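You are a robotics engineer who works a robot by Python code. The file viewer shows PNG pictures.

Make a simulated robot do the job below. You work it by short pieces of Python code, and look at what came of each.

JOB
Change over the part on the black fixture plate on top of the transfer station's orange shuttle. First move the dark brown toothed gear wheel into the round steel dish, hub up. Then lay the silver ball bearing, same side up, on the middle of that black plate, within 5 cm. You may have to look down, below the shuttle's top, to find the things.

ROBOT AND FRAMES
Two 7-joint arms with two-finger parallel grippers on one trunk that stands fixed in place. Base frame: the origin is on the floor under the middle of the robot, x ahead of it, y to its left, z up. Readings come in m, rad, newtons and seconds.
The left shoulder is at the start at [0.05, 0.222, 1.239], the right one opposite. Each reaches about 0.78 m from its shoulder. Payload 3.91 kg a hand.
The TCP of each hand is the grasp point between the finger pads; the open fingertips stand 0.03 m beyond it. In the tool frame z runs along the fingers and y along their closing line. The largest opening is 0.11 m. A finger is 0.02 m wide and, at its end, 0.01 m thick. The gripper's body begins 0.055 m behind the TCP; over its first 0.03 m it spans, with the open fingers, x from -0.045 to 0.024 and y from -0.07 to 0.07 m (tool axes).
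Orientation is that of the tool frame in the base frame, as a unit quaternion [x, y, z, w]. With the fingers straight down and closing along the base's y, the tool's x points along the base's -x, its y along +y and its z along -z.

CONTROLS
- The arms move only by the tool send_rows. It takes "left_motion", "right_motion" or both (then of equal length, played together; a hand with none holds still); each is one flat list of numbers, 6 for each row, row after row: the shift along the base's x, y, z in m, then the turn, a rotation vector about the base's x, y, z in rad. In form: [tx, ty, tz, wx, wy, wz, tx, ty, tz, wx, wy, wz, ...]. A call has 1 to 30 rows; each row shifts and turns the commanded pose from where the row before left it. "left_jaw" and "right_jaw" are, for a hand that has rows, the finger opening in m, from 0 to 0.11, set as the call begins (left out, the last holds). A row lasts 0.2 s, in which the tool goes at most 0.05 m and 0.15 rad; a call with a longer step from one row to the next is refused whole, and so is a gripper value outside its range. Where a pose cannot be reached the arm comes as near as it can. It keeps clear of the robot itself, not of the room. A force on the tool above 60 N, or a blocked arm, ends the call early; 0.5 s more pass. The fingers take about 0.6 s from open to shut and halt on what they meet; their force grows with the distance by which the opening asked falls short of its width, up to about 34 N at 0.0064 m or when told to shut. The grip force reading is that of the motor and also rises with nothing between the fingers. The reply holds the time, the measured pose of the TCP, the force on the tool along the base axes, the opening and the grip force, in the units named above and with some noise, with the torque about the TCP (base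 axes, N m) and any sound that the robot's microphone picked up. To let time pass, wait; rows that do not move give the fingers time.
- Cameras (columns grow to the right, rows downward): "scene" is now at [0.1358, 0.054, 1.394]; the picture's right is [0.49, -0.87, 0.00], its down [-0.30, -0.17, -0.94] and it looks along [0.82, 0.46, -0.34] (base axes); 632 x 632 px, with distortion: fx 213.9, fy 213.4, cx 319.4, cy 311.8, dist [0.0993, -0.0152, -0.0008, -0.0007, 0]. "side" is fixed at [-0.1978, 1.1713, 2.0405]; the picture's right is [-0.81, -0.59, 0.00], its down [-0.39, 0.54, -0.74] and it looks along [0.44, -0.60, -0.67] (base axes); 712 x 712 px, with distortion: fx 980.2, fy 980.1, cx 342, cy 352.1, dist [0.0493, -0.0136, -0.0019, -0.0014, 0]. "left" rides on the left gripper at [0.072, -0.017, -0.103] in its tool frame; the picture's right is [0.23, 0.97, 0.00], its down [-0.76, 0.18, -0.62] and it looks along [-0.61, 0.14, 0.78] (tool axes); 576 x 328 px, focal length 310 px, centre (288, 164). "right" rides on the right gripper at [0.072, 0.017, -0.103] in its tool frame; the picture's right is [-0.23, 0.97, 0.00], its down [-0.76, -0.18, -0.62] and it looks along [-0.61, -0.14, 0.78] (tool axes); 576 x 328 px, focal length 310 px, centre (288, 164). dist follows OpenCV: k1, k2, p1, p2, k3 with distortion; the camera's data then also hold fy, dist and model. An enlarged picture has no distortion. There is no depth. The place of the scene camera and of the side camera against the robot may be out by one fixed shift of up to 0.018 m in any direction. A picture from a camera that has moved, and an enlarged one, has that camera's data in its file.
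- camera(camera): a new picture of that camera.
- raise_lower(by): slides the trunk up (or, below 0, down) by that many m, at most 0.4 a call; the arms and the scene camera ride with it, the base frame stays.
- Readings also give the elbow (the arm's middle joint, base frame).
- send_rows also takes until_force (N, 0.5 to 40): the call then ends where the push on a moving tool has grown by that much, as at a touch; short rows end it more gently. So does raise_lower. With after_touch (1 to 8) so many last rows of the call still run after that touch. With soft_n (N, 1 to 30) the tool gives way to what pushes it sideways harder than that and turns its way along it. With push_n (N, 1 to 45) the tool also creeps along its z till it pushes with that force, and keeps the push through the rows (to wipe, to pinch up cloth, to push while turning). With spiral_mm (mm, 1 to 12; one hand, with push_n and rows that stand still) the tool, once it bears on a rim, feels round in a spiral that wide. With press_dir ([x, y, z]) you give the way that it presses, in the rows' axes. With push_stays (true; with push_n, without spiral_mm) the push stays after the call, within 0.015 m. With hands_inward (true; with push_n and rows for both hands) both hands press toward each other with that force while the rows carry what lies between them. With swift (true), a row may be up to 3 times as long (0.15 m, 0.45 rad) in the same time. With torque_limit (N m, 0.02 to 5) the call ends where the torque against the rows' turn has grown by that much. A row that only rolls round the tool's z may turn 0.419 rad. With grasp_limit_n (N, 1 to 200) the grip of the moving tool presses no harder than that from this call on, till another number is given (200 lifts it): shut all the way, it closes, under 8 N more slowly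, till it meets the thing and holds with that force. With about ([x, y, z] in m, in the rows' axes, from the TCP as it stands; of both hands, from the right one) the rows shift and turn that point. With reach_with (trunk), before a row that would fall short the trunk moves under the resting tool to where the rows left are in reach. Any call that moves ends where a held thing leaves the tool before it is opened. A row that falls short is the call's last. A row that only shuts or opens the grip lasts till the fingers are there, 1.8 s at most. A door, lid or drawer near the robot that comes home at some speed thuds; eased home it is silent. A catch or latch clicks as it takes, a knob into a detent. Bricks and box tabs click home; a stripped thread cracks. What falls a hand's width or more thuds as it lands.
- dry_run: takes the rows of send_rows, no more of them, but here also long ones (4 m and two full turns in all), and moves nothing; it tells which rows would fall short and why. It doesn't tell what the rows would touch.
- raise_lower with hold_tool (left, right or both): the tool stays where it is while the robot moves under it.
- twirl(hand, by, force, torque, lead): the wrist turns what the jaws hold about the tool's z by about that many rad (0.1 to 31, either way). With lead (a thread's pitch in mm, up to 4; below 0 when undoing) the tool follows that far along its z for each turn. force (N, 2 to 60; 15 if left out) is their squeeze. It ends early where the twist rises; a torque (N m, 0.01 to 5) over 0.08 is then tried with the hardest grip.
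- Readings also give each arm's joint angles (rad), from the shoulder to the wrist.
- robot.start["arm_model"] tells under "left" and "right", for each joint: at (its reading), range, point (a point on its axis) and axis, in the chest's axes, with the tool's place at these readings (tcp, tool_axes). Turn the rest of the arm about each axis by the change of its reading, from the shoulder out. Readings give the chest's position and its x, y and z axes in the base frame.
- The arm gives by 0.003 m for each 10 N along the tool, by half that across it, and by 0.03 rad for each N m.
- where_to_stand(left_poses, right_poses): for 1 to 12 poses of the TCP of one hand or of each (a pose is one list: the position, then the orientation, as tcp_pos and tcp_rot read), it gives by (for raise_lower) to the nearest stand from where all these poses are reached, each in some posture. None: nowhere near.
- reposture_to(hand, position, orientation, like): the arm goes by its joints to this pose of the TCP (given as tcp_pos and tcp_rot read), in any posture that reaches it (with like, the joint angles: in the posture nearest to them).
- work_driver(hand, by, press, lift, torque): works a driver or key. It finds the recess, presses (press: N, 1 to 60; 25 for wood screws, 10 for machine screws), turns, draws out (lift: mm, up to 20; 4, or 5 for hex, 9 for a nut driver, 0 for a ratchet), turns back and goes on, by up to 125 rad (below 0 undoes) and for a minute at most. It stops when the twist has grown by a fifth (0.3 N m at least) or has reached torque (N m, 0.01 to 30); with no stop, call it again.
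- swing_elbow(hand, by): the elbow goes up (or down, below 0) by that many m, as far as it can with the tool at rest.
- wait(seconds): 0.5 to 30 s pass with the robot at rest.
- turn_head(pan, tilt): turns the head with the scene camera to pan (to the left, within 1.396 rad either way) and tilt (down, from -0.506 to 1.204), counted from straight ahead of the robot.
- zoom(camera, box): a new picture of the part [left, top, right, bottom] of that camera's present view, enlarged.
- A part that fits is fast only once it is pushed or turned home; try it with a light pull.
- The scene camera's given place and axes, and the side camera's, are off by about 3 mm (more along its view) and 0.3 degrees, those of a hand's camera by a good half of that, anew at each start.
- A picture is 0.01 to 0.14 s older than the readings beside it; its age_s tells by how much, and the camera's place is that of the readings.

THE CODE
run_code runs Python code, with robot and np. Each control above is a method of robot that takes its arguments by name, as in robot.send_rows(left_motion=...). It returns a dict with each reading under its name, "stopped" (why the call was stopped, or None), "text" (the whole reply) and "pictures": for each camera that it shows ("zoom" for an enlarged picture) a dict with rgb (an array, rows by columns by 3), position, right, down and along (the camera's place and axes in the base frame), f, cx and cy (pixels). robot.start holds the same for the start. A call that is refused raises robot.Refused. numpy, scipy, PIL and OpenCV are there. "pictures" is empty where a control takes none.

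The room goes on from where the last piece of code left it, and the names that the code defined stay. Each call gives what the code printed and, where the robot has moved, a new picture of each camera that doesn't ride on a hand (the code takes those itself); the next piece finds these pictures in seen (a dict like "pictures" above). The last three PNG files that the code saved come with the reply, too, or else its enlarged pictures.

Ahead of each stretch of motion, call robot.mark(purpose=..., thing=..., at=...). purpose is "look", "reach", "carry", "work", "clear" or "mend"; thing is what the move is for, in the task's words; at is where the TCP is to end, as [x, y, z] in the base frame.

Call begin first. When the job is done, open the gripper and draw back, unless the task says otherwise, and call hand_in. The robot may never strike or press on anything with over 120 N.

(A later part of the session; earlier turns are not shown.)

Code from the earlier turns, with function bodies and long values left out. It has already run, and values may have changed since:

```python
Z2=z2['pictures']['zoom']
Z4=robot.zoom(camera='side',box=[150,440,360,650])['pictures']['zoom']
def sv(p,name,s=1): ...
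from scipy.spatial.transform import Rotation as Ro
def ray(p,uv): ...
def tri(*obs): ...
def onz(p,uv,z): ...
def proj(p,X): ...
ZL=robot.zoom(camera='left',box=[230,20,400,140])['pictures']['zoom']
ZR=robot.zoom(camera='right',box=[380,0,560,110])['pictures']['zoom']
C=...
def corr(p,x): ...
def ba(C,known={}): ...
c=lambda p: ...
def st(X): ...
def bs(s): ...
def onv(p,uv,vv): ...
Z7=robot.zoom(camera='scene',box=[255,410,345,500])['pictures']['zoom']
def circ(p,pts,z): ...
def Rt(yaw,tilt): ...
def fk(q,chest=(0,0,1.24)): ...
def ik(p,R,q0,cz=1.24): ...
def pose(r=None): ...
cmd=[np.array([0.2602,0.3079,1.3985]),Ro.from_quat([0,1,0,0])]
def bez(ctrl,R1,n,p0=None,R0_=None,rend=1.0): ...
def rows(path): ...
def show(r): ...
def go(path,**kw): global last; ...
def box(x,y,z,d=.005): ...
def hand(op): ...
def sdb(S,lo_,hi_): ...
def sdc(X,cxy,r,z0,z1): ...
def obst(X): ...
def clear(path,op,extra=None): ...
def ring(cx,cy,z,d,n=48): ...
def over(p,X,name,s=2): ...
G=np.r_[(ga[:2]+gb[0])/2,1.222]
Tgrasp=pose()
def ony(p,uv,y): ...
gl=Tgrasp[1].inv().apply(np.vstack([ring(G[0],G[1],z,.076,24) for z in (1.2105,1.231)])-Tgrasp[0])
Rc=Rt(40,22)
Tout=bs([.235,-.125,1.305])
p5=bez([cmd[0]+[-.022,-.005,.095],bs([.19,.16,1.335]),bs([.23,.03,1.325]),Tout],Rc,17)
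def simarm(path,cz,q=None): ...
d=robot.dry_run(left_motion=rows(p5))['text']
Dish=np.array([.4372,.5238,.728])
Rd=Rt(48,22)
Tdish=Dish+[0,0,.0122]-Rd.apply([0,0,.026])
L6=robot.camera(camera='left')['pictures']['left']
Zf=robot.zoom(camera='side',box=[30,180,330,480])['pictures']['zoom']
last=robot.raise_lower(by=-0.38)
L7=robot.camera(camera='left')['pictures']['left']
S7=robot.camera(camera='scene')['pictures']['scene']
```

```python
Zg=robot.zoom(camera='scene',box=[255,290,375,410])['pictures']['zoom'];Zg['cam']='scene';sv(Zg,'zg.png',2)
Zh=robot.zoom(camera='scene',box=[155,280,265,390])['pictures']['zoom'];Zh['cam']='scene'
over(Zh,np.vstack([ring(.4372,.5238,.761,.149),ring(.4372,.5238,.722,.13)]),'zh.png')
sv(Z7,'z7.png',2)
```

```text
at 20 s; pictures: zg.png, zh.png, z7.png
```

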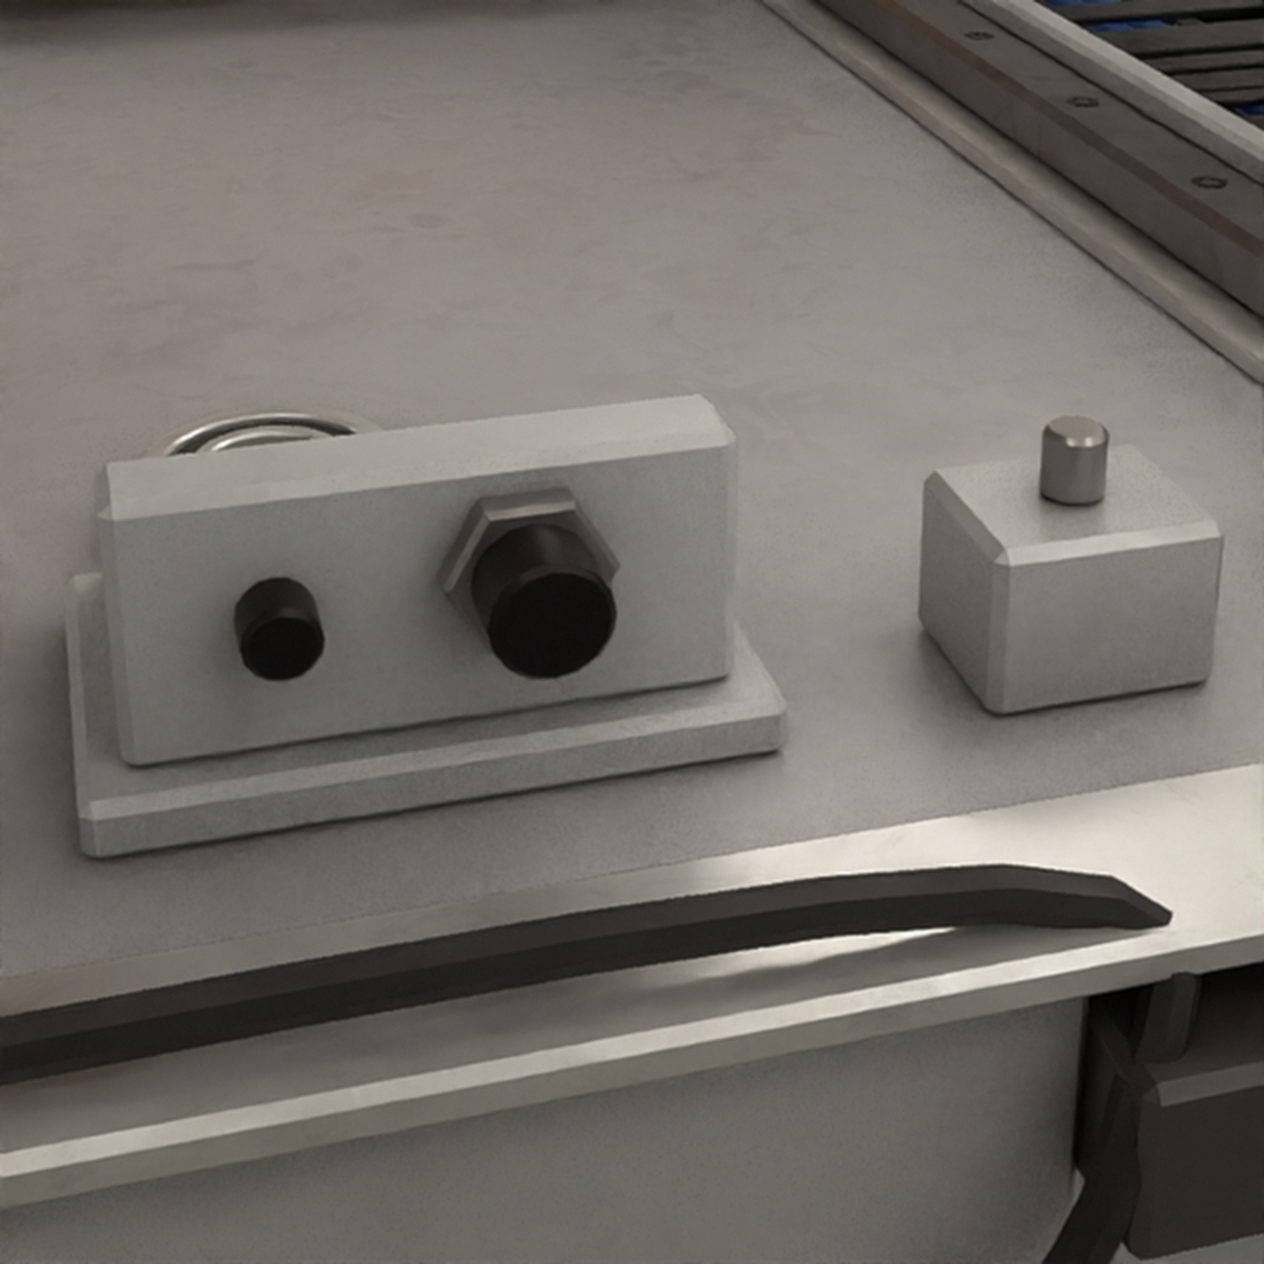

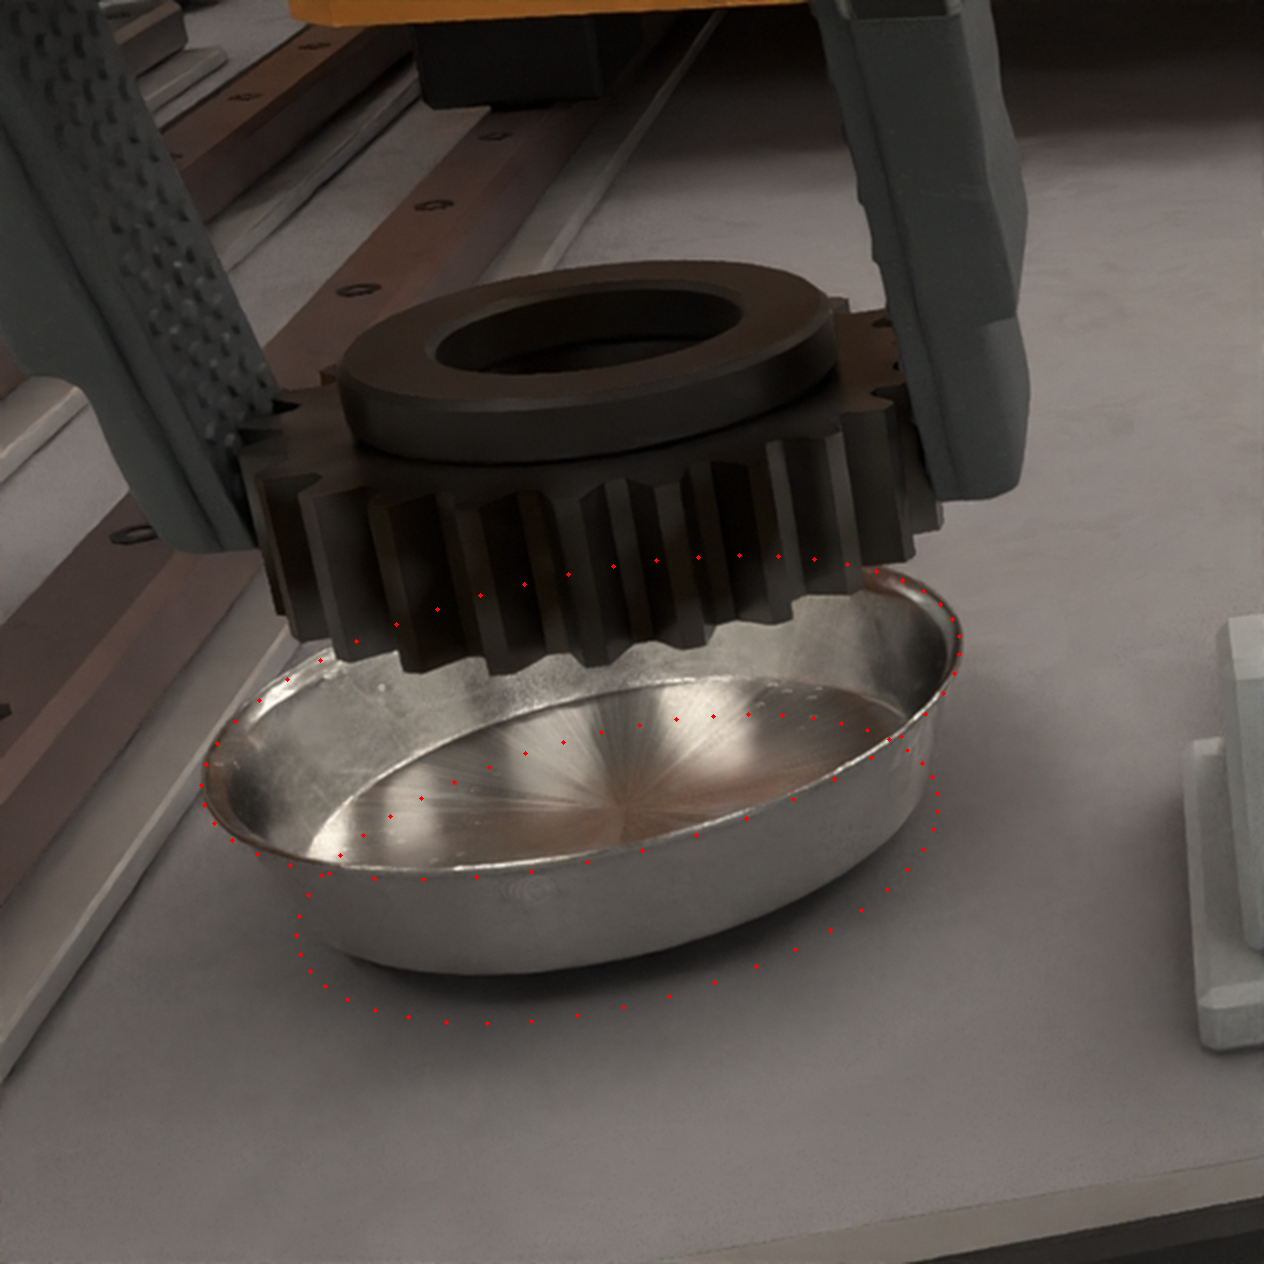

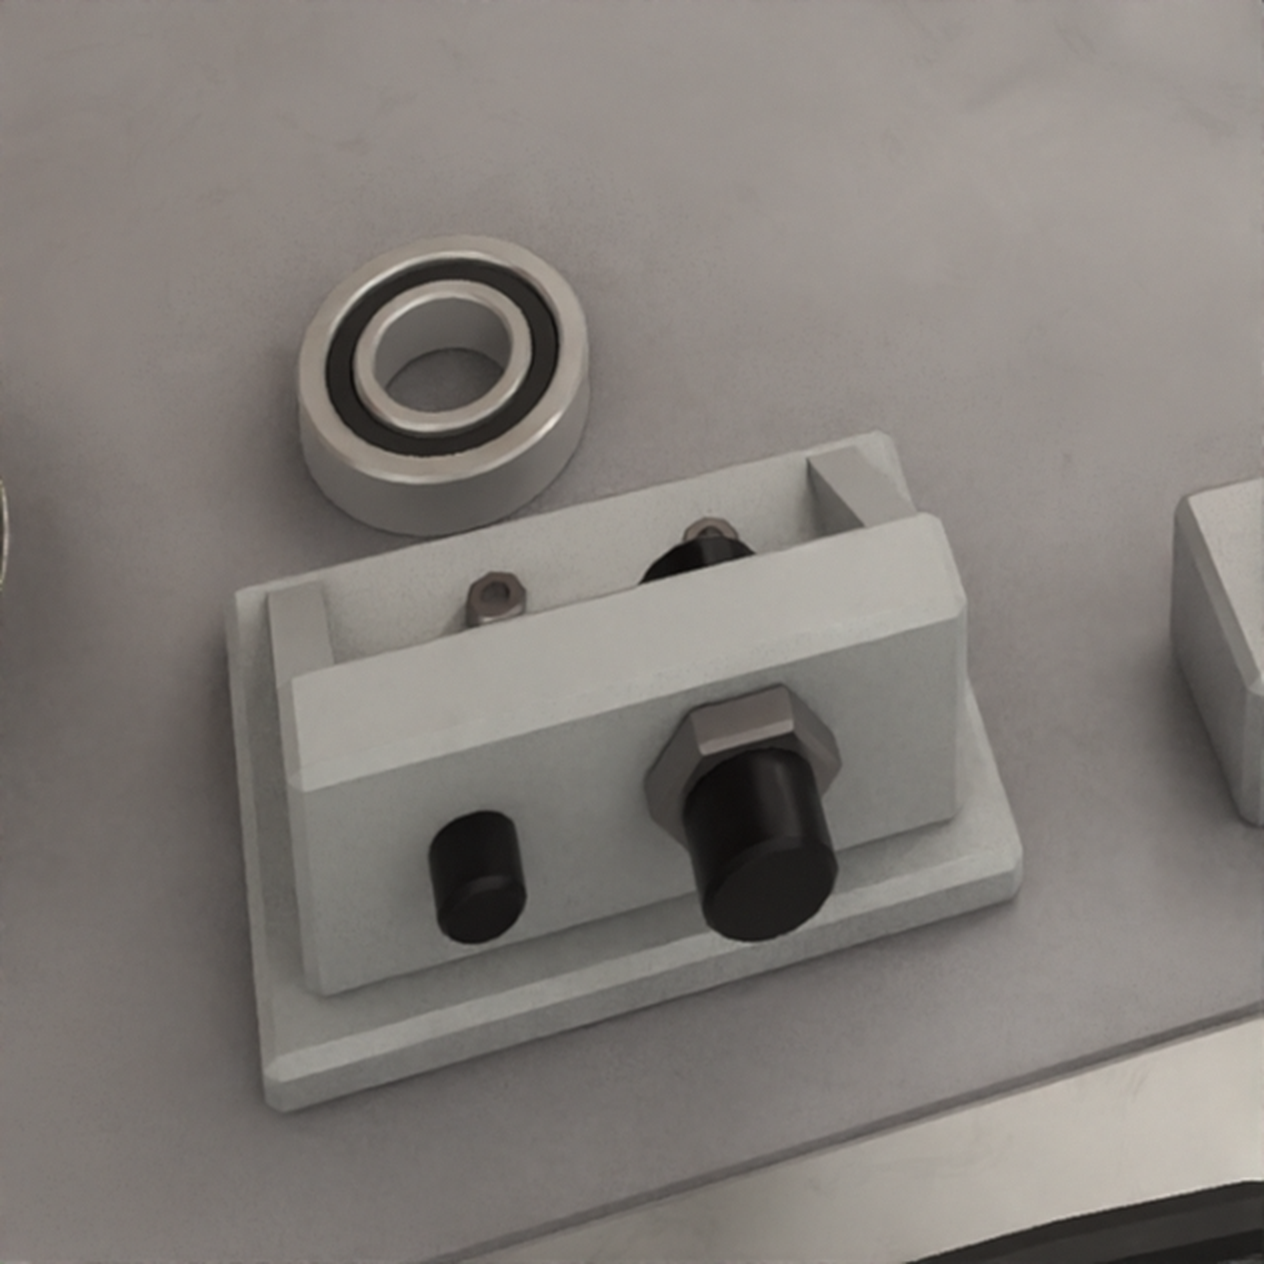

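```python
h=lambda x,y:(x/2,y/2)
C['dish']=[(Z2,(158,355)),(Z4,(373,534)),(ZL,(400,128)),(Zh,h(624,808))]
C['peg']=[(Z2,(536,305)),(ZL,(27.5,261)),(ZR,(36,306)),(Zg,h(1077,430))]
C['bearing']=[(Z2,(332,274)),(ZL,(256,251)),(ZR,(291,186.5)),(Z7,h(443,354))]
C['deckA']=[(Z7,h(284,1110)),(Zg,h(97,857))]
C['deckB']=[(Z7,h(1012,898)),(Zg,h(779,750)),(L7,h(175,44))]
C['topA']=[(Z7,h(294,678)),(Zg,h(108,464)),(ZL,(236,156)),(ZR,(268,83))]
C['topB']=[(Z7,h(924,513)),(Zg,h(700,394)),(L7,h(160,202))]
C['bump']=[(Z7,h(769,889)),(Zg,h(552,625)),(L7,h(237,103))]
E,P=ba(C)
for n in P: print(n,P[n].round(4),st(P[n]))
for z in (.74,.745,.75,.755): print(z,circ(c(Z7),[(149,190),(294,168),(222,117),(215,241),(170,138),(275,215)],z)[:2],circ(c(Z4),[(189,247),(329,225),(260,181),(210,200),(305,193)],z)[:2],onz(c(ZR),(291,186.5),z),st(onz(c(Zg),h(270,412),z)),st(onz(c(Z7),(222,117),z)))
Dish=P['dish'].copy()
Tdish=Dish+[0,0,.0122]-Rd.apply([0,0,.026]);print(Tdish,st(Tdish))
p6=bez([bs([.255,-.04,.84]),Tdish+[0,0,.125],Tdish+[0,0,.06],Tdish+[0,0,.02]],Rd,16)
print(np.array([st(x) for x in p6[0]]));clear(p6,.076,gl);q=simarm(p6,.858)
rim=ring(Dish[0],Dish[1],.763,.149,90)
from scipy.spatial import cKDTree
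def rimclear(path,op,extra=None):
    H=np.vstack(list(hand(op).values())+([extra] if extra is not None else []));T=cKDTree(rim)
    print('rim',[round(float(T.query(R.apply(H)+p)[0].min()),3) for p,R in zip(*path)])
rimclear(p6,.076,gl)
print(robot.dry_run(left_motion=rows(p6))['text'])
```

```text
cost 12.614546277785832 shift [ 0.0094 -0.006   0.0014]
[[ 0.0005 -0.0006  0.     -0.0003  0.0039  0.0022]
 [-0.      0.0004  0.0013  0.0008  0.0001 -0.0022]
 [ 0.0002 -0.0005  0.0001 -0.0001 -0.0017 -0.0025]
 [ 0.0004  0.0005  0.     -0.0027  0.0012  0.0019]]
pinN [0.5549 0.3682 1.2782] [0.105  0.0907 1.2782]
pinR [0.7148 0.5279 1.2771] [0.1071 0.3168 1.2771]
pinL [0.5636 0.6045 1.2773] [0.2677 0.2624 1.2773]
gear [0.5622 0.4501 1.237 ] [0.1584 0.1532 1.237 ]
boltNL [0.4109 0.467  1.2135] [0.2763 0.0571 1.2135]
clampR [0.566  0.2842 1.2368] [0.0373 0.0398 1.2368]
clampL [0.5757 0.6969 1.2246] [0.3252 0.3357 1.2246]
nut [0.5567 0.5265 1.2133] [0.2168 0.2028 1.2133]
bearing [0.5881 0.4249 0.7431] [0.1223 0.1541 0.7431]
dish [0.4385 0.5243 0.7321] [0.298  0.1169 0.7321]
peg [0.6284 0.2062 0.7824] [-0.0621  0.0299  0.7824]
bb1 [0.5796 0.341  0.7425] [0.0682 0.0893 0.7425]
bb2 [0.5447 0.376  0.7426] [0.1177 0.0889 0.7426]
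tagA [0.596  0.5071 1.2112] [0.1754 0.2173 1.2112]
tagB [0.6128 0.4714 1.2117] [0.1382 0.2043 1.2117]
footL [0.5323 0.5953 1.2188] [0.283  0.2336 1.2188]
deckA [0.4447 0.3567 0.7227] [0.174  0.004  0.7227]
deckB [0.5529 0.248  0.7222] [0.0206 0.0052 0.7222]
topA [0.4745 0.3723 0.799 ] [0.1642 0.0362 0.799 ]
topB [0.5682 0.2777 0.7999] [0.0311 0.0369 0.7999]
bump [0.4997 0.2753 0.7743] [ 0.0773 -0.0138  0.7743]
0.74 (array([0.5911, 0.4268]), np.float64(0.0721)) (array([0.5918, 0.4283]), np.float64(0.0694)) [0.589  0.4276 0.74  ] [0.1178 0.1863 0.74  ] [0.1167 0.1929 0.74  ]
0.745 (array([0.5877, 0.4239]), np.float64(0.0715)) (array([0.5888, 0.4312]), np.float64(0.0693)) [0.5865 0.4251 0.745 ] [0.1186 0.1752 0.745 ] [0.1171 0.1883 0.745 ]
0.75 (array([0.5843, 0.421 ]), np.float64(0.071)) (array([0.5858, 0.434 ]), np.float64(0.069)) [0.584  0.4226 0.75  ] [0.1194 0.1641 0.75  ] [0.1174 0.1835 0.75  ]
0.755 (array([0.5809, 0.4182]), np.float64(0.0705)) (array([0.5828, 0.4368]), np.float64(0.0687)) [0.5814 0.42   0.755 ] [0.1203 0.1529 0.755 ] [0.1178 0.1789 0.755 ]
[0.43194825 0.51708736 0.76839561] [0.2974 0.1071 0.7684]
[[ 0.2343 -0.1236  0.9248]
 [ 0.2354 -0.1191  0.9204]
 [ 0.2376 -0.1106  0.9132]
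 [ 0.2408 -0.0982  0.9045]
 [ 0.245  -0.082   0.8956]
 [ 0.2502 -0.0625  0.8874]
 [ 0.2561 -0.0404  0.8805]
 [ 0.2626 -0.0167  0.8748]
 [ 0.2694  0.0079  0.8699]
 [ 0.2763  0.0325  0.8651]
 [ 0.2829  0.0562  0.8591]
 [ 0.289   0.0776  0.8505]
 [ 0.2937  0.0943  0.8375]
 [ 0.2963  0.1034  0.8212]
 [ 0.2972  0.1065  0.8061]
 [ 0.2974  0.1071  0.7948]
 [ 0.2974  0.1071  0.7884]]
{'shuttle': (0.029, 'body', 9), 'plate': (0.108, 'body', 10), 'bracket': (0.065, 'fing', 8), 'deck': (0.03, 'load', 16)}
0 [-0.08  2.09  0.82  2.12 -1.12  1.81 -1.63] 0.0 elbow [ 0.5155 -0.1779  1.017 ] wrist [ 0.2398 -0.1946  1.101 ]
3 [-0.1   2.02  0.77  2.12 -1.22  1.8  -1.67] 0.0 elbow [ 0.5216 -0.1683  0.9975] wrist [ 0.2452 -0.1693  1.0807]
6 [-0.14  1.92  0.68  2.04 -1.4   1.78 -1.8 ] 0.0 elbow [ 0.5291 -0.1566  0.9673] wrist [ 0.2584 -0.1116  1.0567]
9 [-0.21  1.88  0.62  1.83 -1.53  1.71 -1.99] 0.0 elbow [ 0.5279 -0.1492  0.9538] wrist [ 0.276  -0.0387  1.0412]
12 [-0.33  1.89  0.58  1.64 -1.58  1.57 -2.12] 0.0 elbow [ 0.5195 -0.1414  0.9499] wrist [0.291  0.0231 1.0137]
15 [-0.39  1.85  0.54  1.65 -1.64  1.48 -2.1 ] 0.0 elbow [ 0.5212 -0.1373  0.9353] wrist [0.2932 0.036  0.971 ]
16 [-0.4   1.84  0.53  1.65 -1.65  1.47 -2.09] 0.0 elbow [ 0.5218 -0.137   0.933 ] wrist [0.293  0.0361 0.9646]
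rim [0.179, 0.173, 0.161, 0.146, 0.128, 0.109, 0.091, 0.078, 0.071, 0.066, 0.06, 0.052, 0.045, 0.035, 0.027, 0.025, 0.023]
every row is in reach
at 20 s; pictures: scene, side
```

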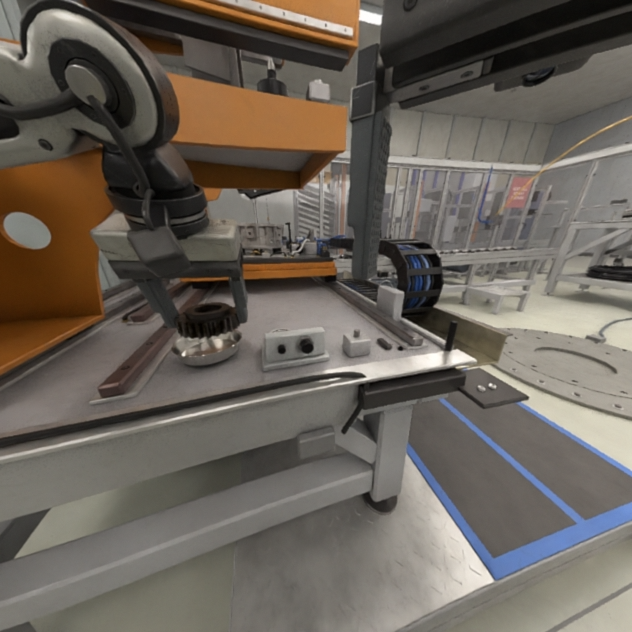

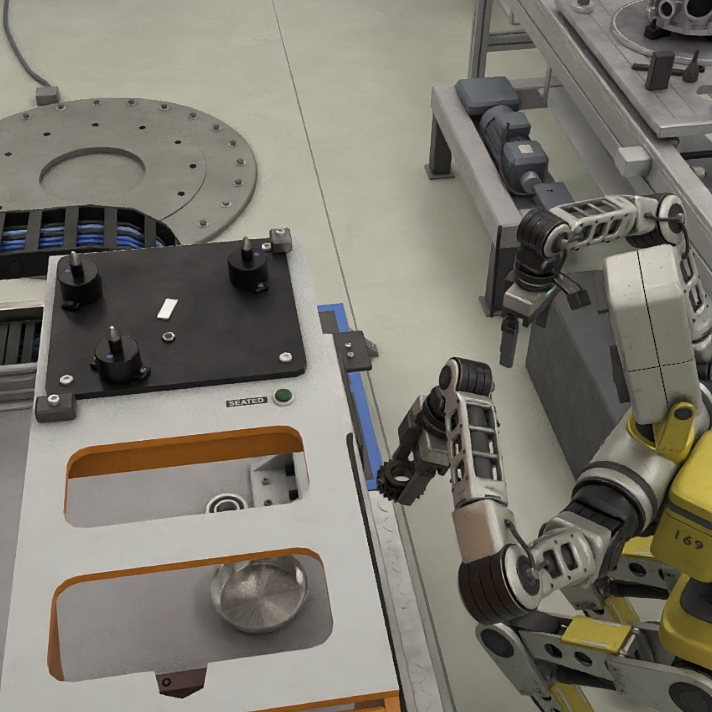

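```python
p6=bez([bs([.255,-.06,.825]),Tdish+[0,0,.11],Tdish+[0,0,.06],Tdish+[0,0,.012]],Rd,16)
clear(p6,.076,gl);rimclear(p6,.076,gl)
robot.mark(purpose='carry',thing='gear wheel into the round steel dish',at=Tdish.round(4).tolist())
r=go(p6)
def line(p1,n):
    return np.linspace(cmd[0],p1,n+1),Ro.concatenate([cmd[1]]*(n+1))
if not r['stopped'] and r['left_ft_force'][2]<-3.5:
    r=go(line(cmd[0]+[0,0,-.026],13),until_force=4)
L8=robot.camera(camera='left')['pictures']['left'];L8['cam']='left';sv(L8,'l8.png',2)
Zi=robot.zoom(camera='side',box=[170,470,370,670])['pictures']['zoom'];Zi['cam']='side';sv(Zi,'zi.png')
Zj=robot.zoom(camera='scene',box=[155,280,265,390])['pictures']['zoom'];Zj['cam']='scene';sv(Zj,'zj.png')
```

```text
{'shuttle': (0.04, 'body', 9), 'plate': (0.119, 'body', 10), 'bracket': (0.06, 'fing', 8), 'deck': (0.022, 'load', 16)}
rim [0.179, 0.173, 0.161, 0.145, 0.126, 0.106, 0.085, 0.069, 0.06, 0.055, 0.05, 0.043, 0.038, 0.03, 0.025, 0.022, 0.018]
stopped None
clock 23.9
left_tcp_pos [0.4314, 0.5188, 0.7786]
left_tcp_rot [-0.399, 0.897, 0.078, 0.175]
left_ft_force [-0.1, 0.0, -5.6]
left_ft_torque [-0.08, 0.04, 0.02]
left_opening 0.0752
left_gripper_force 33.9
left_joint angles [-0.401, 1.827, 0.506, 1.667, -1.662, 1.45, -2.077]
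chest position [0.0002, -0.0004, 0.8601]
tcp st [0.299  0.108  0.7786] elbow st [ 0.5264 -0.1365  0.9327]
["left joints allow a turn about the tool's z of: [0.873, -5.061]", 'trunk travel left (down, up): [-0.101, 0.381]']
stopped stopped in row 8 (left hand): the force on the tool changed by as much as was asked; the commanded pose now lies on the row's line, as far along as the tool got
clock 25.9
left_tcp_pos [0.4312, 0.5163, 0.7695]
left_tcp_rot [-0.399, 0.897, 0.077, 0.172]
left_ft_force [-0.3, -1.6, -4.4]
left_ft_torque [-0.06, 0.01, -0.04]
left_opening 0.0752
left_gripper_force 33.7
left_joint angles [-0.407, 1.819, 0.494, 1.679, -1.674, 1.431, -2.066]
chest position [0.0002, -0.0005, 0.86]
tcp st [0.2974 0.1061 0.7695] elbow st [ 0.5217 -0.1367  0.9276]
["left joints allow a turn about the tool's z of: [0.873, -5.061]", 'trunk travel left (down, up): [-0.102, 0.38]', "stopped in row 8 (left hand): the force on the tool changed by as much as was asked; the commanded pose now lies on the row's line, as far along as the tool got"]
at 26 s; pictures: scene, side, l8.png, zi.png, zj.png
```

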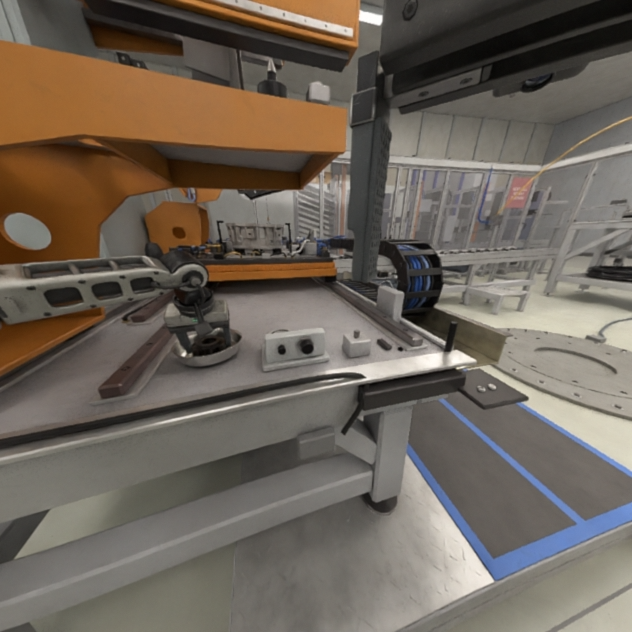

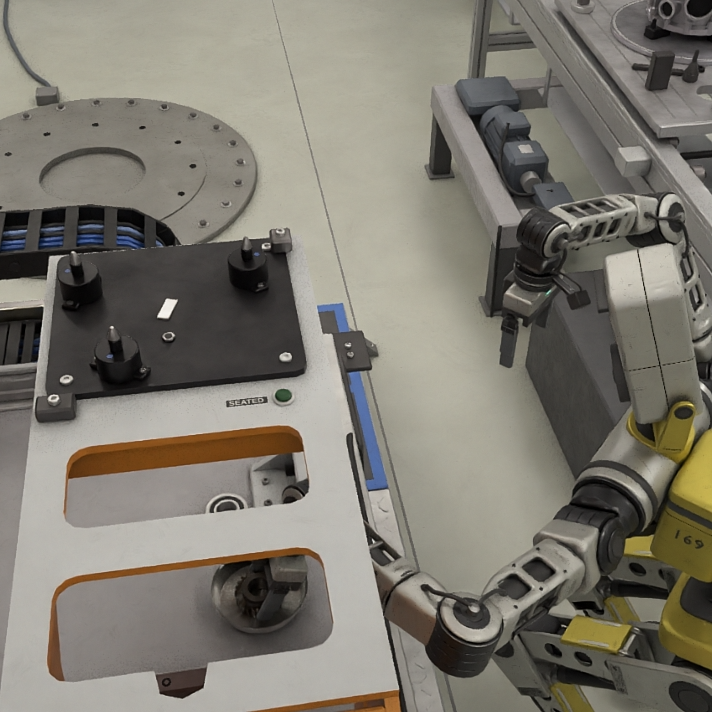

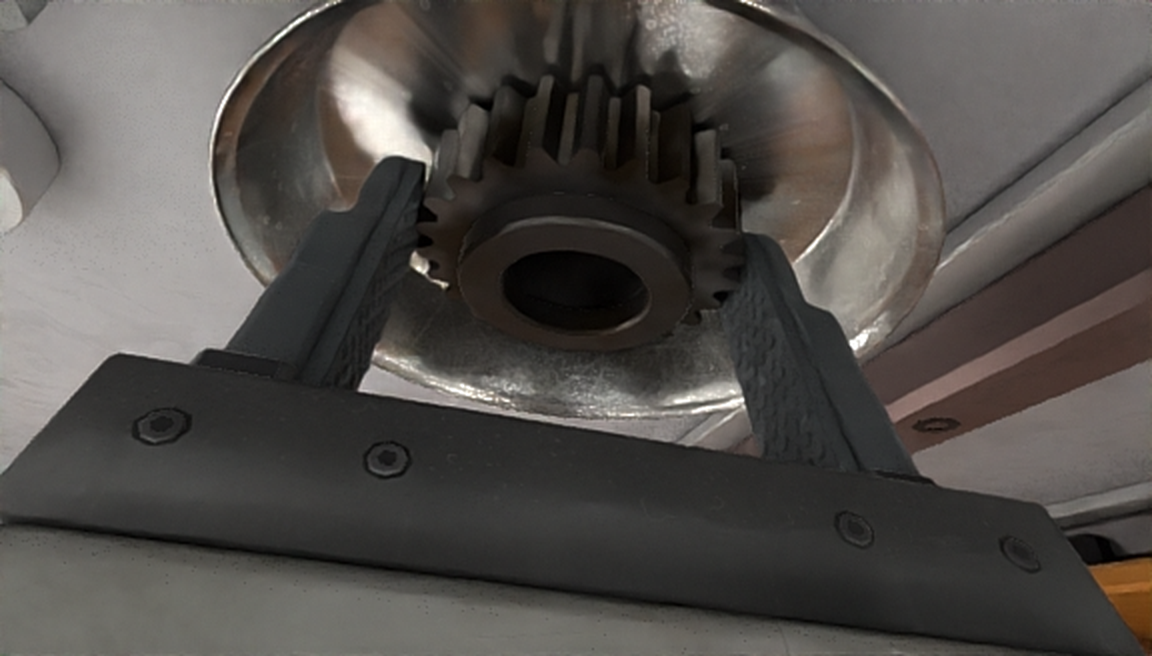

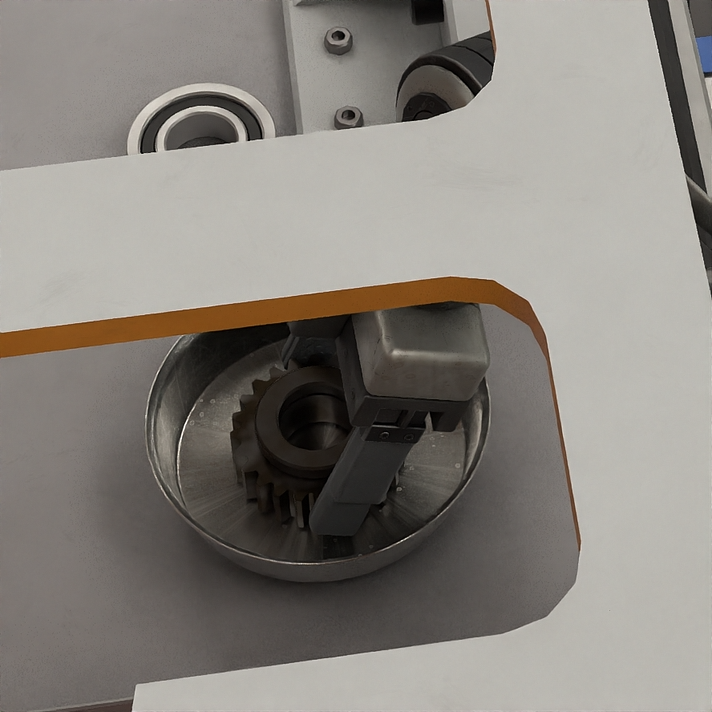

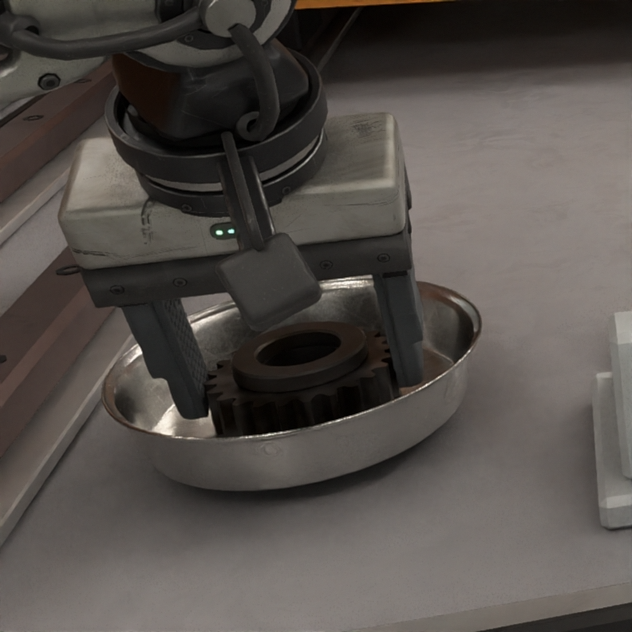

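```python
B=np.array([.5895,.4265,.7335]);Rb=Rt(46,14);Tb=B-Rb.apply([0,0,.024]);Tbp=Tb-Rb.apply([0,0,.055])
p7=bez([cmd[0]+[-.008,-.009,.085],bs([.24,.115,.865]),Tbp+[-.006,-.005,.045],Tbp],Rb,14)
print(np.array([st(x) for x in p7[0]]));clear(p7,.1);rimclear(p7,.096);simarm(p7,.86)
p8=bez([Tb],Rb,6,Tbp,Rb);clear(p8,.1)
d=robot.dry_run(left_motion=rows(p7)+rows(p8))['text'];print(d)
robot.mark(purpose='clear',thing='gear wheel in the round steel dish',at=cmd[0].round(4).tolist())
last=robot.send_rows(left_motion=[0]*6,left_jaw=0.096);show(last)
L9=robot.camera(camera='left')['pictures']['left'];L9['cam']='left';sv(L9,'l9.png',2)
```

```text
[[0.2974 0.1061 0.7695]
 [0.2972 0.1052 0.7758]
 [0.2961 0.104  0.7872]
 [0.2927 0.1029 0.8025]
 [0.2845 0.1031 0.8198]
 [0.2693 0.1051 0.8351]
 [0.2485 0.1089 0.8453]
 [0.2251 0.1134 0.8501]
 [0.2013 0.118  0.8509]
 [0.1783 0.1225 0.8484]
 [0.1576 0.1267 0.8432]
 [0.1404 0.1305 0.8356]
 [0.1284 0.1337 0.826 ]
 [0.1228 0.136  0.8163]
 [0.1219 0.1371 0.8102]]
{'shuttle': (0.036, 'body', 8), 'plate': (0.111, 'body', 8), 'bracket': (0.04, 'fing', 14), 'deck': (0.016, 'fing', 0)}
rim [0.006, 0.007, 0.013, 0.013, 0.025, 0.041, 0.056, 0.072, 0.062, 0.054, 0.049, 0.048, 0.049, 0.048, 0.047]
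0 [-0.41  1.82  0.49  1.68 -1.67  1.43 -2.07] 0.0 elbow [ 0.5238 -0.1365  0.929 ] wrist [0.2929 0.0358 0.946 ]
3 [-0.39  1.88  0.53  1.63 -1.59  1.49 -2.1 ] 0.0 elbow [ 0.517  -0.1372  0.9455] wrist [0.2887 0.036  0.9803]
6 [-0.51  2.09  0.63  1.45 -1.41  1.49 -2.13] 0.0 elbow [ 0.47   -0.1297  0.9898] wrist [0.2454 0.0482 1.0253]
9 [-0.73  2.32  0.72  1.2  -1.26  1.46 -2.16] 0.0 elbow [ 0.3964 -0.1161  1.0073] wrist [0.1762 0.069  1.0307]
12 [-0.91  2.46  0.77  1.   -1.18  1.43 -2.2 ] 0.0 elbow [ 0.3412 -0.1071  0.9965] wrist [0.1269 0.0859 1.0099]
14 [-0.95  2.48  0.78  0.98 -1.17  1.4  -2.21] 0.0 elbow [ 0.3334 -0.1038  0.9889] wrist [0.1206 0.0912 0.9945]
{'shuttle': (0.076, 'body', 0), 'bracket': (0.02, 'cam', 6), 'deck': (0.003, 'fing', 6)}
every row is in reach
stopped None
clock 26.5
left_tcp_pos [0.4314, 0.5164, 0.7699]
left_tcp_rot [-0.4, 0.896, 0.077, 0.175]
left_ft_force [-0.5, -0.7, 0.2]
left_ft_torque [0.03, 0.01, -0.01]
left_opening 0.096
left_gripper_force 0.1
left_joint angles [-0.408, 1.819, 0.494, 1.677, -1.672, 1.429, -2.066]
chest position [0.0, -0.0007, 0.8602]
tcp st [0.2973 0.1063 0.7699] elbow st [ 0.5217 -0.1367  0.9276]
["left joints allow a turn about the tool's z of: [0.873, -5.061]", 'trunk travel left (down, up): [-0.102, 0.38]']
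at 27 s; pictures: scene, side, l9.png
```

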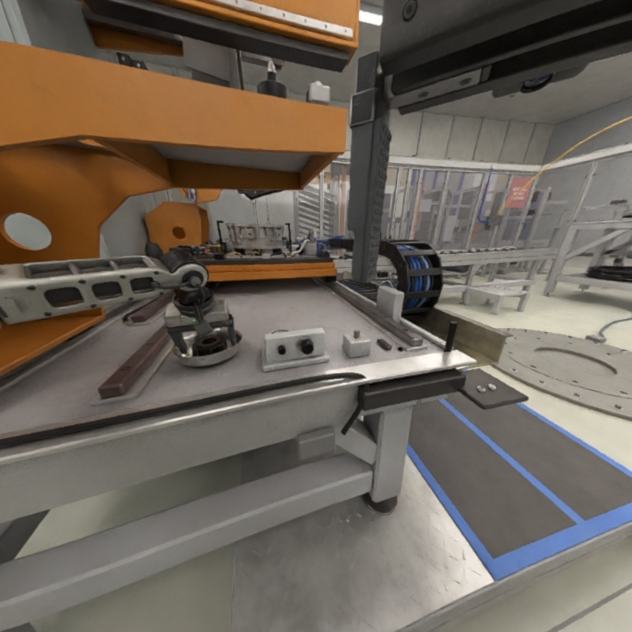

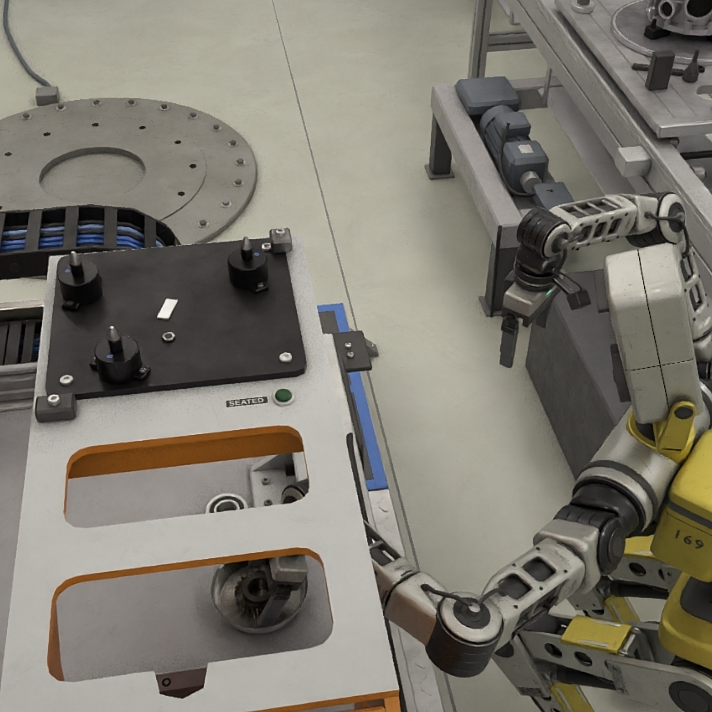

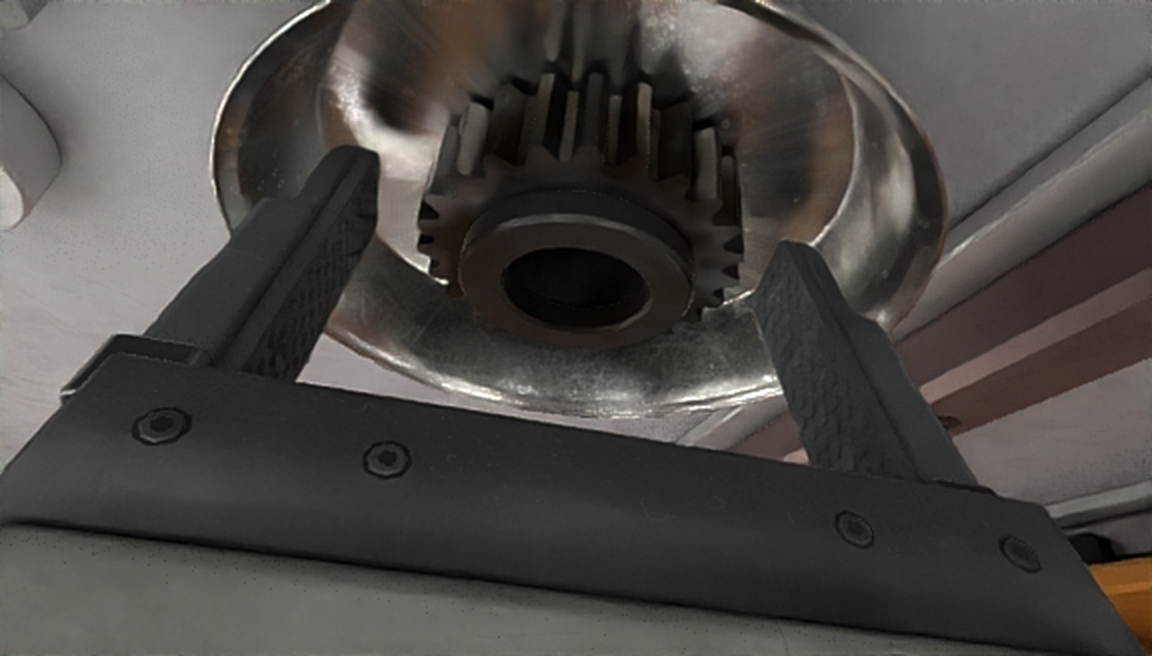

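```python
robot.mark(purpose='reach',thing='silver ball bearing',at=Tb.round(4).tolist())
go(p7)
L10=robot.camera(camera='left')['pictures']['left'];L10['cam']='left'
over(L10,np.vstack([ring(B[0],B[1],.7415,.072),[[B[0],B[1],.7415]]]),'l10.png')
Zi=robot.zoom(camera='side',box=[170,440,370,640])['pictures']['zoom'];Zi['cam']='side';sv(Zi,'zi.png')
Zj=robot.zoom(camera='scene',box=[165,220,345,400])['pictures']['zoom'];Zj['cam']='scene';sv(Zj,'zj.png')
```

```text
stopped None
clock 29.9
left_tcp_pos [0.5743, 0.4117, 0.8085]
left_tcp_rot [-0.388, 0.913, 0.051, 0.117]
left_ft_force [-0.2, 0.6, 0.8]
left_ft_torque [-0.01, 0.0, -0.01]
left_opening 0.096
left_gripper_force 0.1
left_joint angles [-0.932, 2.485, 0.724, 0.995, -1.141, 1.375, -2.203]
chest position [0.0, -0.0007, 0.8601]
tcp st [0.1225 0.135  0.8085] elbow st [ 0.3322 -0.1052  0.9909]
["left joints allow a turn about the tool's z of: [0.698, -5.236]", 'trunk travel left (down, up): [-0.102, 0.38]']
at 30 s; pictures: scene, side, l10.png, zi.png, zj.png
```

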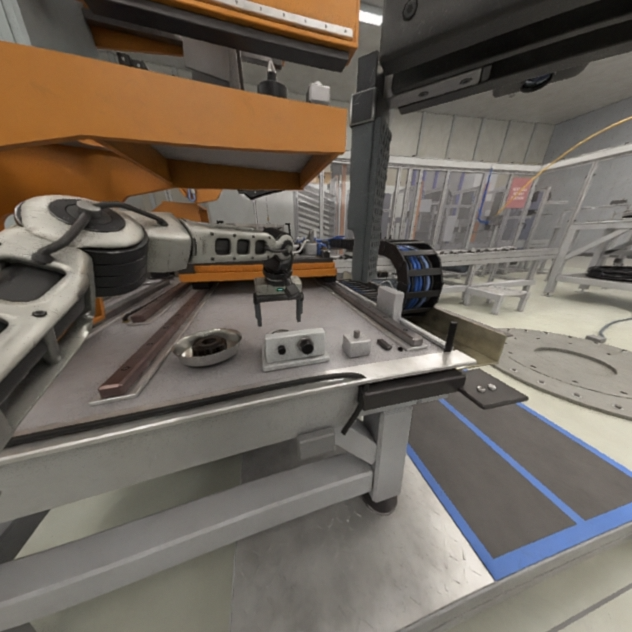

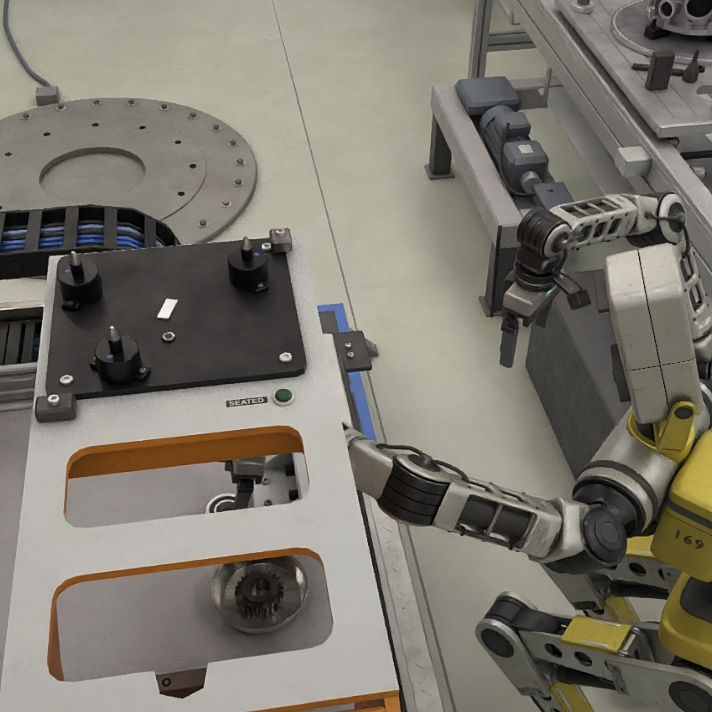

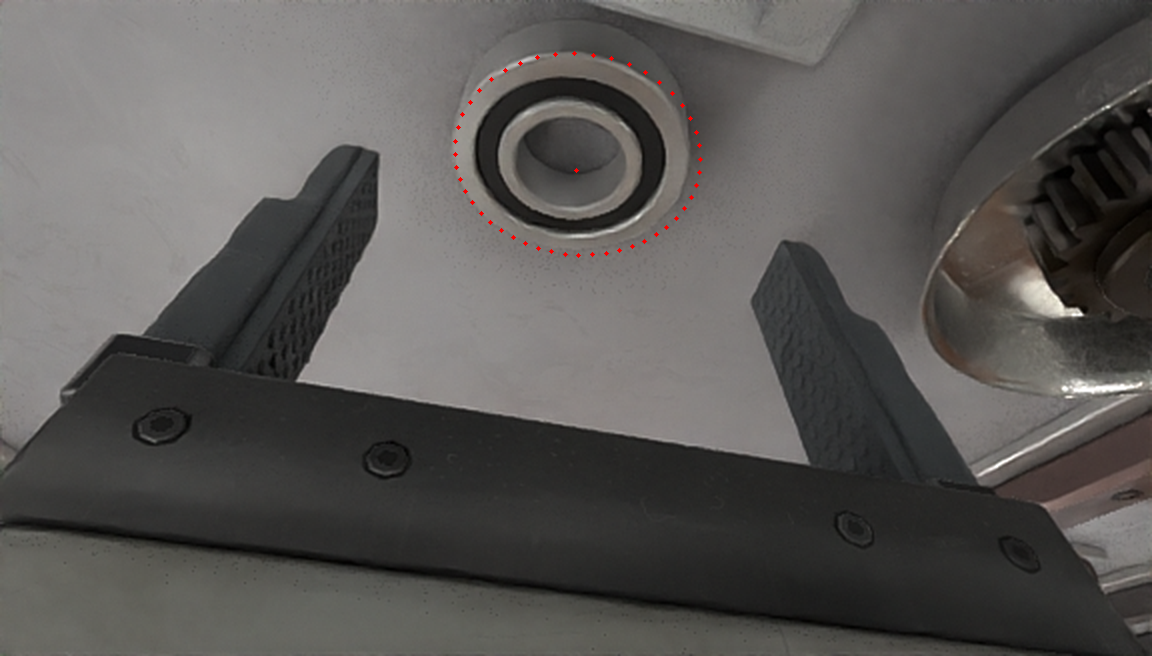

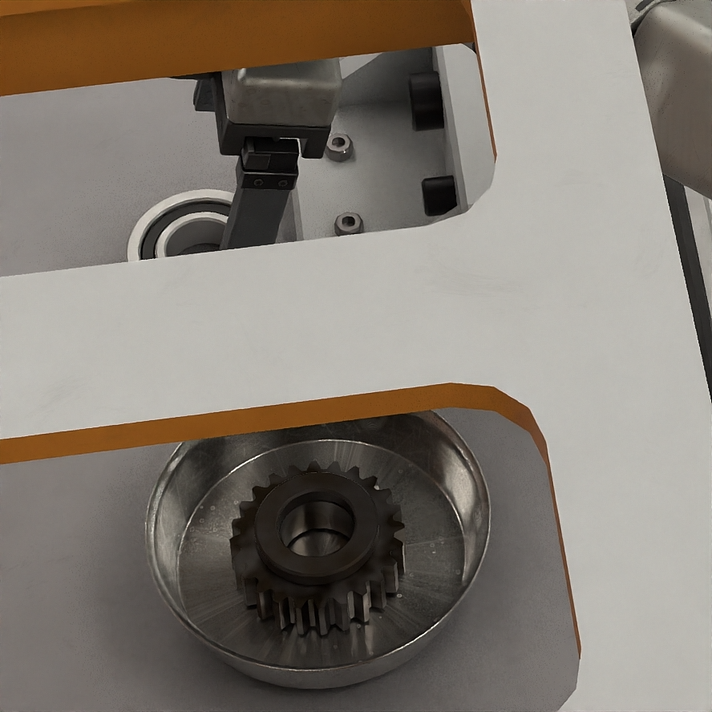

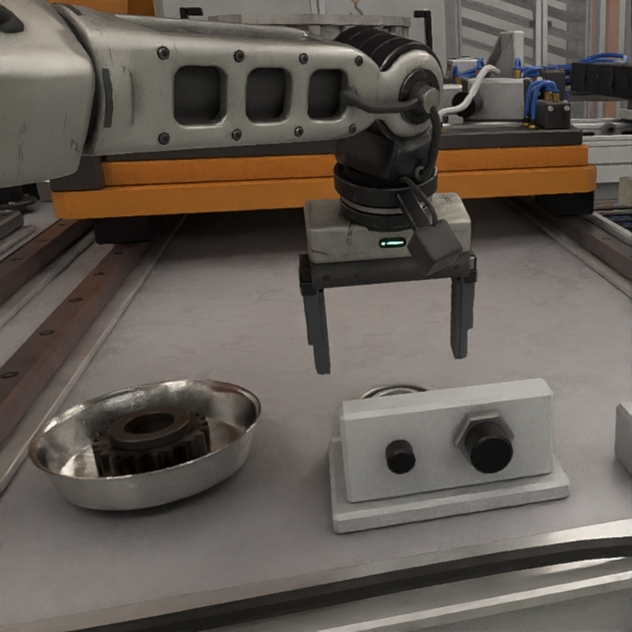

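```python
sl=[h(476,150),h(665,160),h(570,77),h(572,231),h(504,96),h(640,104),h(640,208),h(503,206)]
s7=[h(326,372),h(560,340),h(455,257),h(432,455),h(367,289),h(525,416)]
for z in (.737,.74,.743,.746): print(z,circ(c(L10),sl,z)[:2],circ(c(Z7),s7,z)[:2],circ(c(Z4),[(189,247),(329,225),(260,181),(210,200),(305,193)],z)[:2],circ(c(L10),[h(455,150),h(690,160),h(570,52),h(575,250)],z)[:2])
bc=circ(c(L10),sl,.741)[0]
for z in (.719,.722,.725): print('bottom',z,np.linalg.norm(onz(c(L10),h(573,19),z)[:2]-bc))
```

```text
0.737 (array([0.5921, 0.4264]), np.float64(0.0567)) (array([0.593 , 0.4283]), np.float64(0.0576)) (array([0.5937, 0.4266]), np.float64(0.0696)) (array([0.5922, 0.4277]), np.float64(0.0715))
0.74 (array([0.5907, 0.4245]), np.float64(0.0555)) (array([0.5909, 0.4266]), np.float64(0.0574)) (array([0.5918, 0.4283]), np.float64(0.0694)) (array([0.5908, 0.4258]), np.float64(0.0701))
0.743 (array([0.5894, 0.4226]), np.float64(0.0544)) (array([0.5889, 0.4248]), np.float64(0.0571)) (array([0.5901, 0.43  ]), np.float64(0.0694)) (array([0.5894, 0.4238]), np.float64(0.0687))
0.746 (array([0.588 , 0.4207]), np.float64(0.0533)) (array([0.5868, 0.4231]), np.float64(0.0569)) (array([0.5883, 0.4317]), np.float64(0.0692)) (array([0.588 , 0.4219]), np.float64(0.0673))
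bottom 0.719 0.03160775221365797
bottom 0.722 0.033013482094441354
bottom 0.725 0.03450594151736774
at 30 s; pictures: none, as the robot has not moved
```

```python
cmd[0]=pose()[0]
B=np.array([.591,.4253,.732]);Tb=B-Rb.apply([0,0,.025]);print(Tb)
p8=bez([Tb],Rb,6);clear(p8,.096)
robot.mark(purpose='reach',thing='silver ball bearing',at=Tb.round(4).tolist())
r=go(p8,until_force=8)
L11=robot.camera(camera='left')['pictures']['left'];L11['cam']='left'
over(L11,ring(B[0],B[1],.7395,.070),'l11.png')
Zj=robot.zoom(camera='scene',box=[235,260,345,370])['pictures']['zoom'];Zj['cam']='scene';sv(Zj,'zj.png')
```

```text
[0.58679867 0.4209494  0.75625739]
{'shuttle': (0.078, 'body', 0), 'bracket': (0.02, 'cam', 6), 'deck': (0.003, 'fing', 6)}
stopped None
clock 32.6
left_tcp_pos [0.5876, 0.4237, 0.7567]
left_tcp_rot [-0.389, 0.913, 0.051, 0.116]
left_ft_force [-1.2, 0.0, 0.1]
left_ft_torque [-0.01, 0.02, 0.0]
left_opening 0.096
left_gripper_force 0.1
left_joint angles [-1.054, 2.477, 0.747, 0.953, -1.169, 1.288, -2.213]
chest position [0.0, -0.0007, 0.8603]
tcp st [0.1217 0.1529 0.7567] elbow st [ 0.3252 -0.0977  0.9668]
["left joints allow a turn about the tool's z of: [0.698, -5.236]", 'trunk travel left (down, up): [-0.102, 0.38]']
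at 33 s; pictures: scene, side, l11.png, zj.png
```

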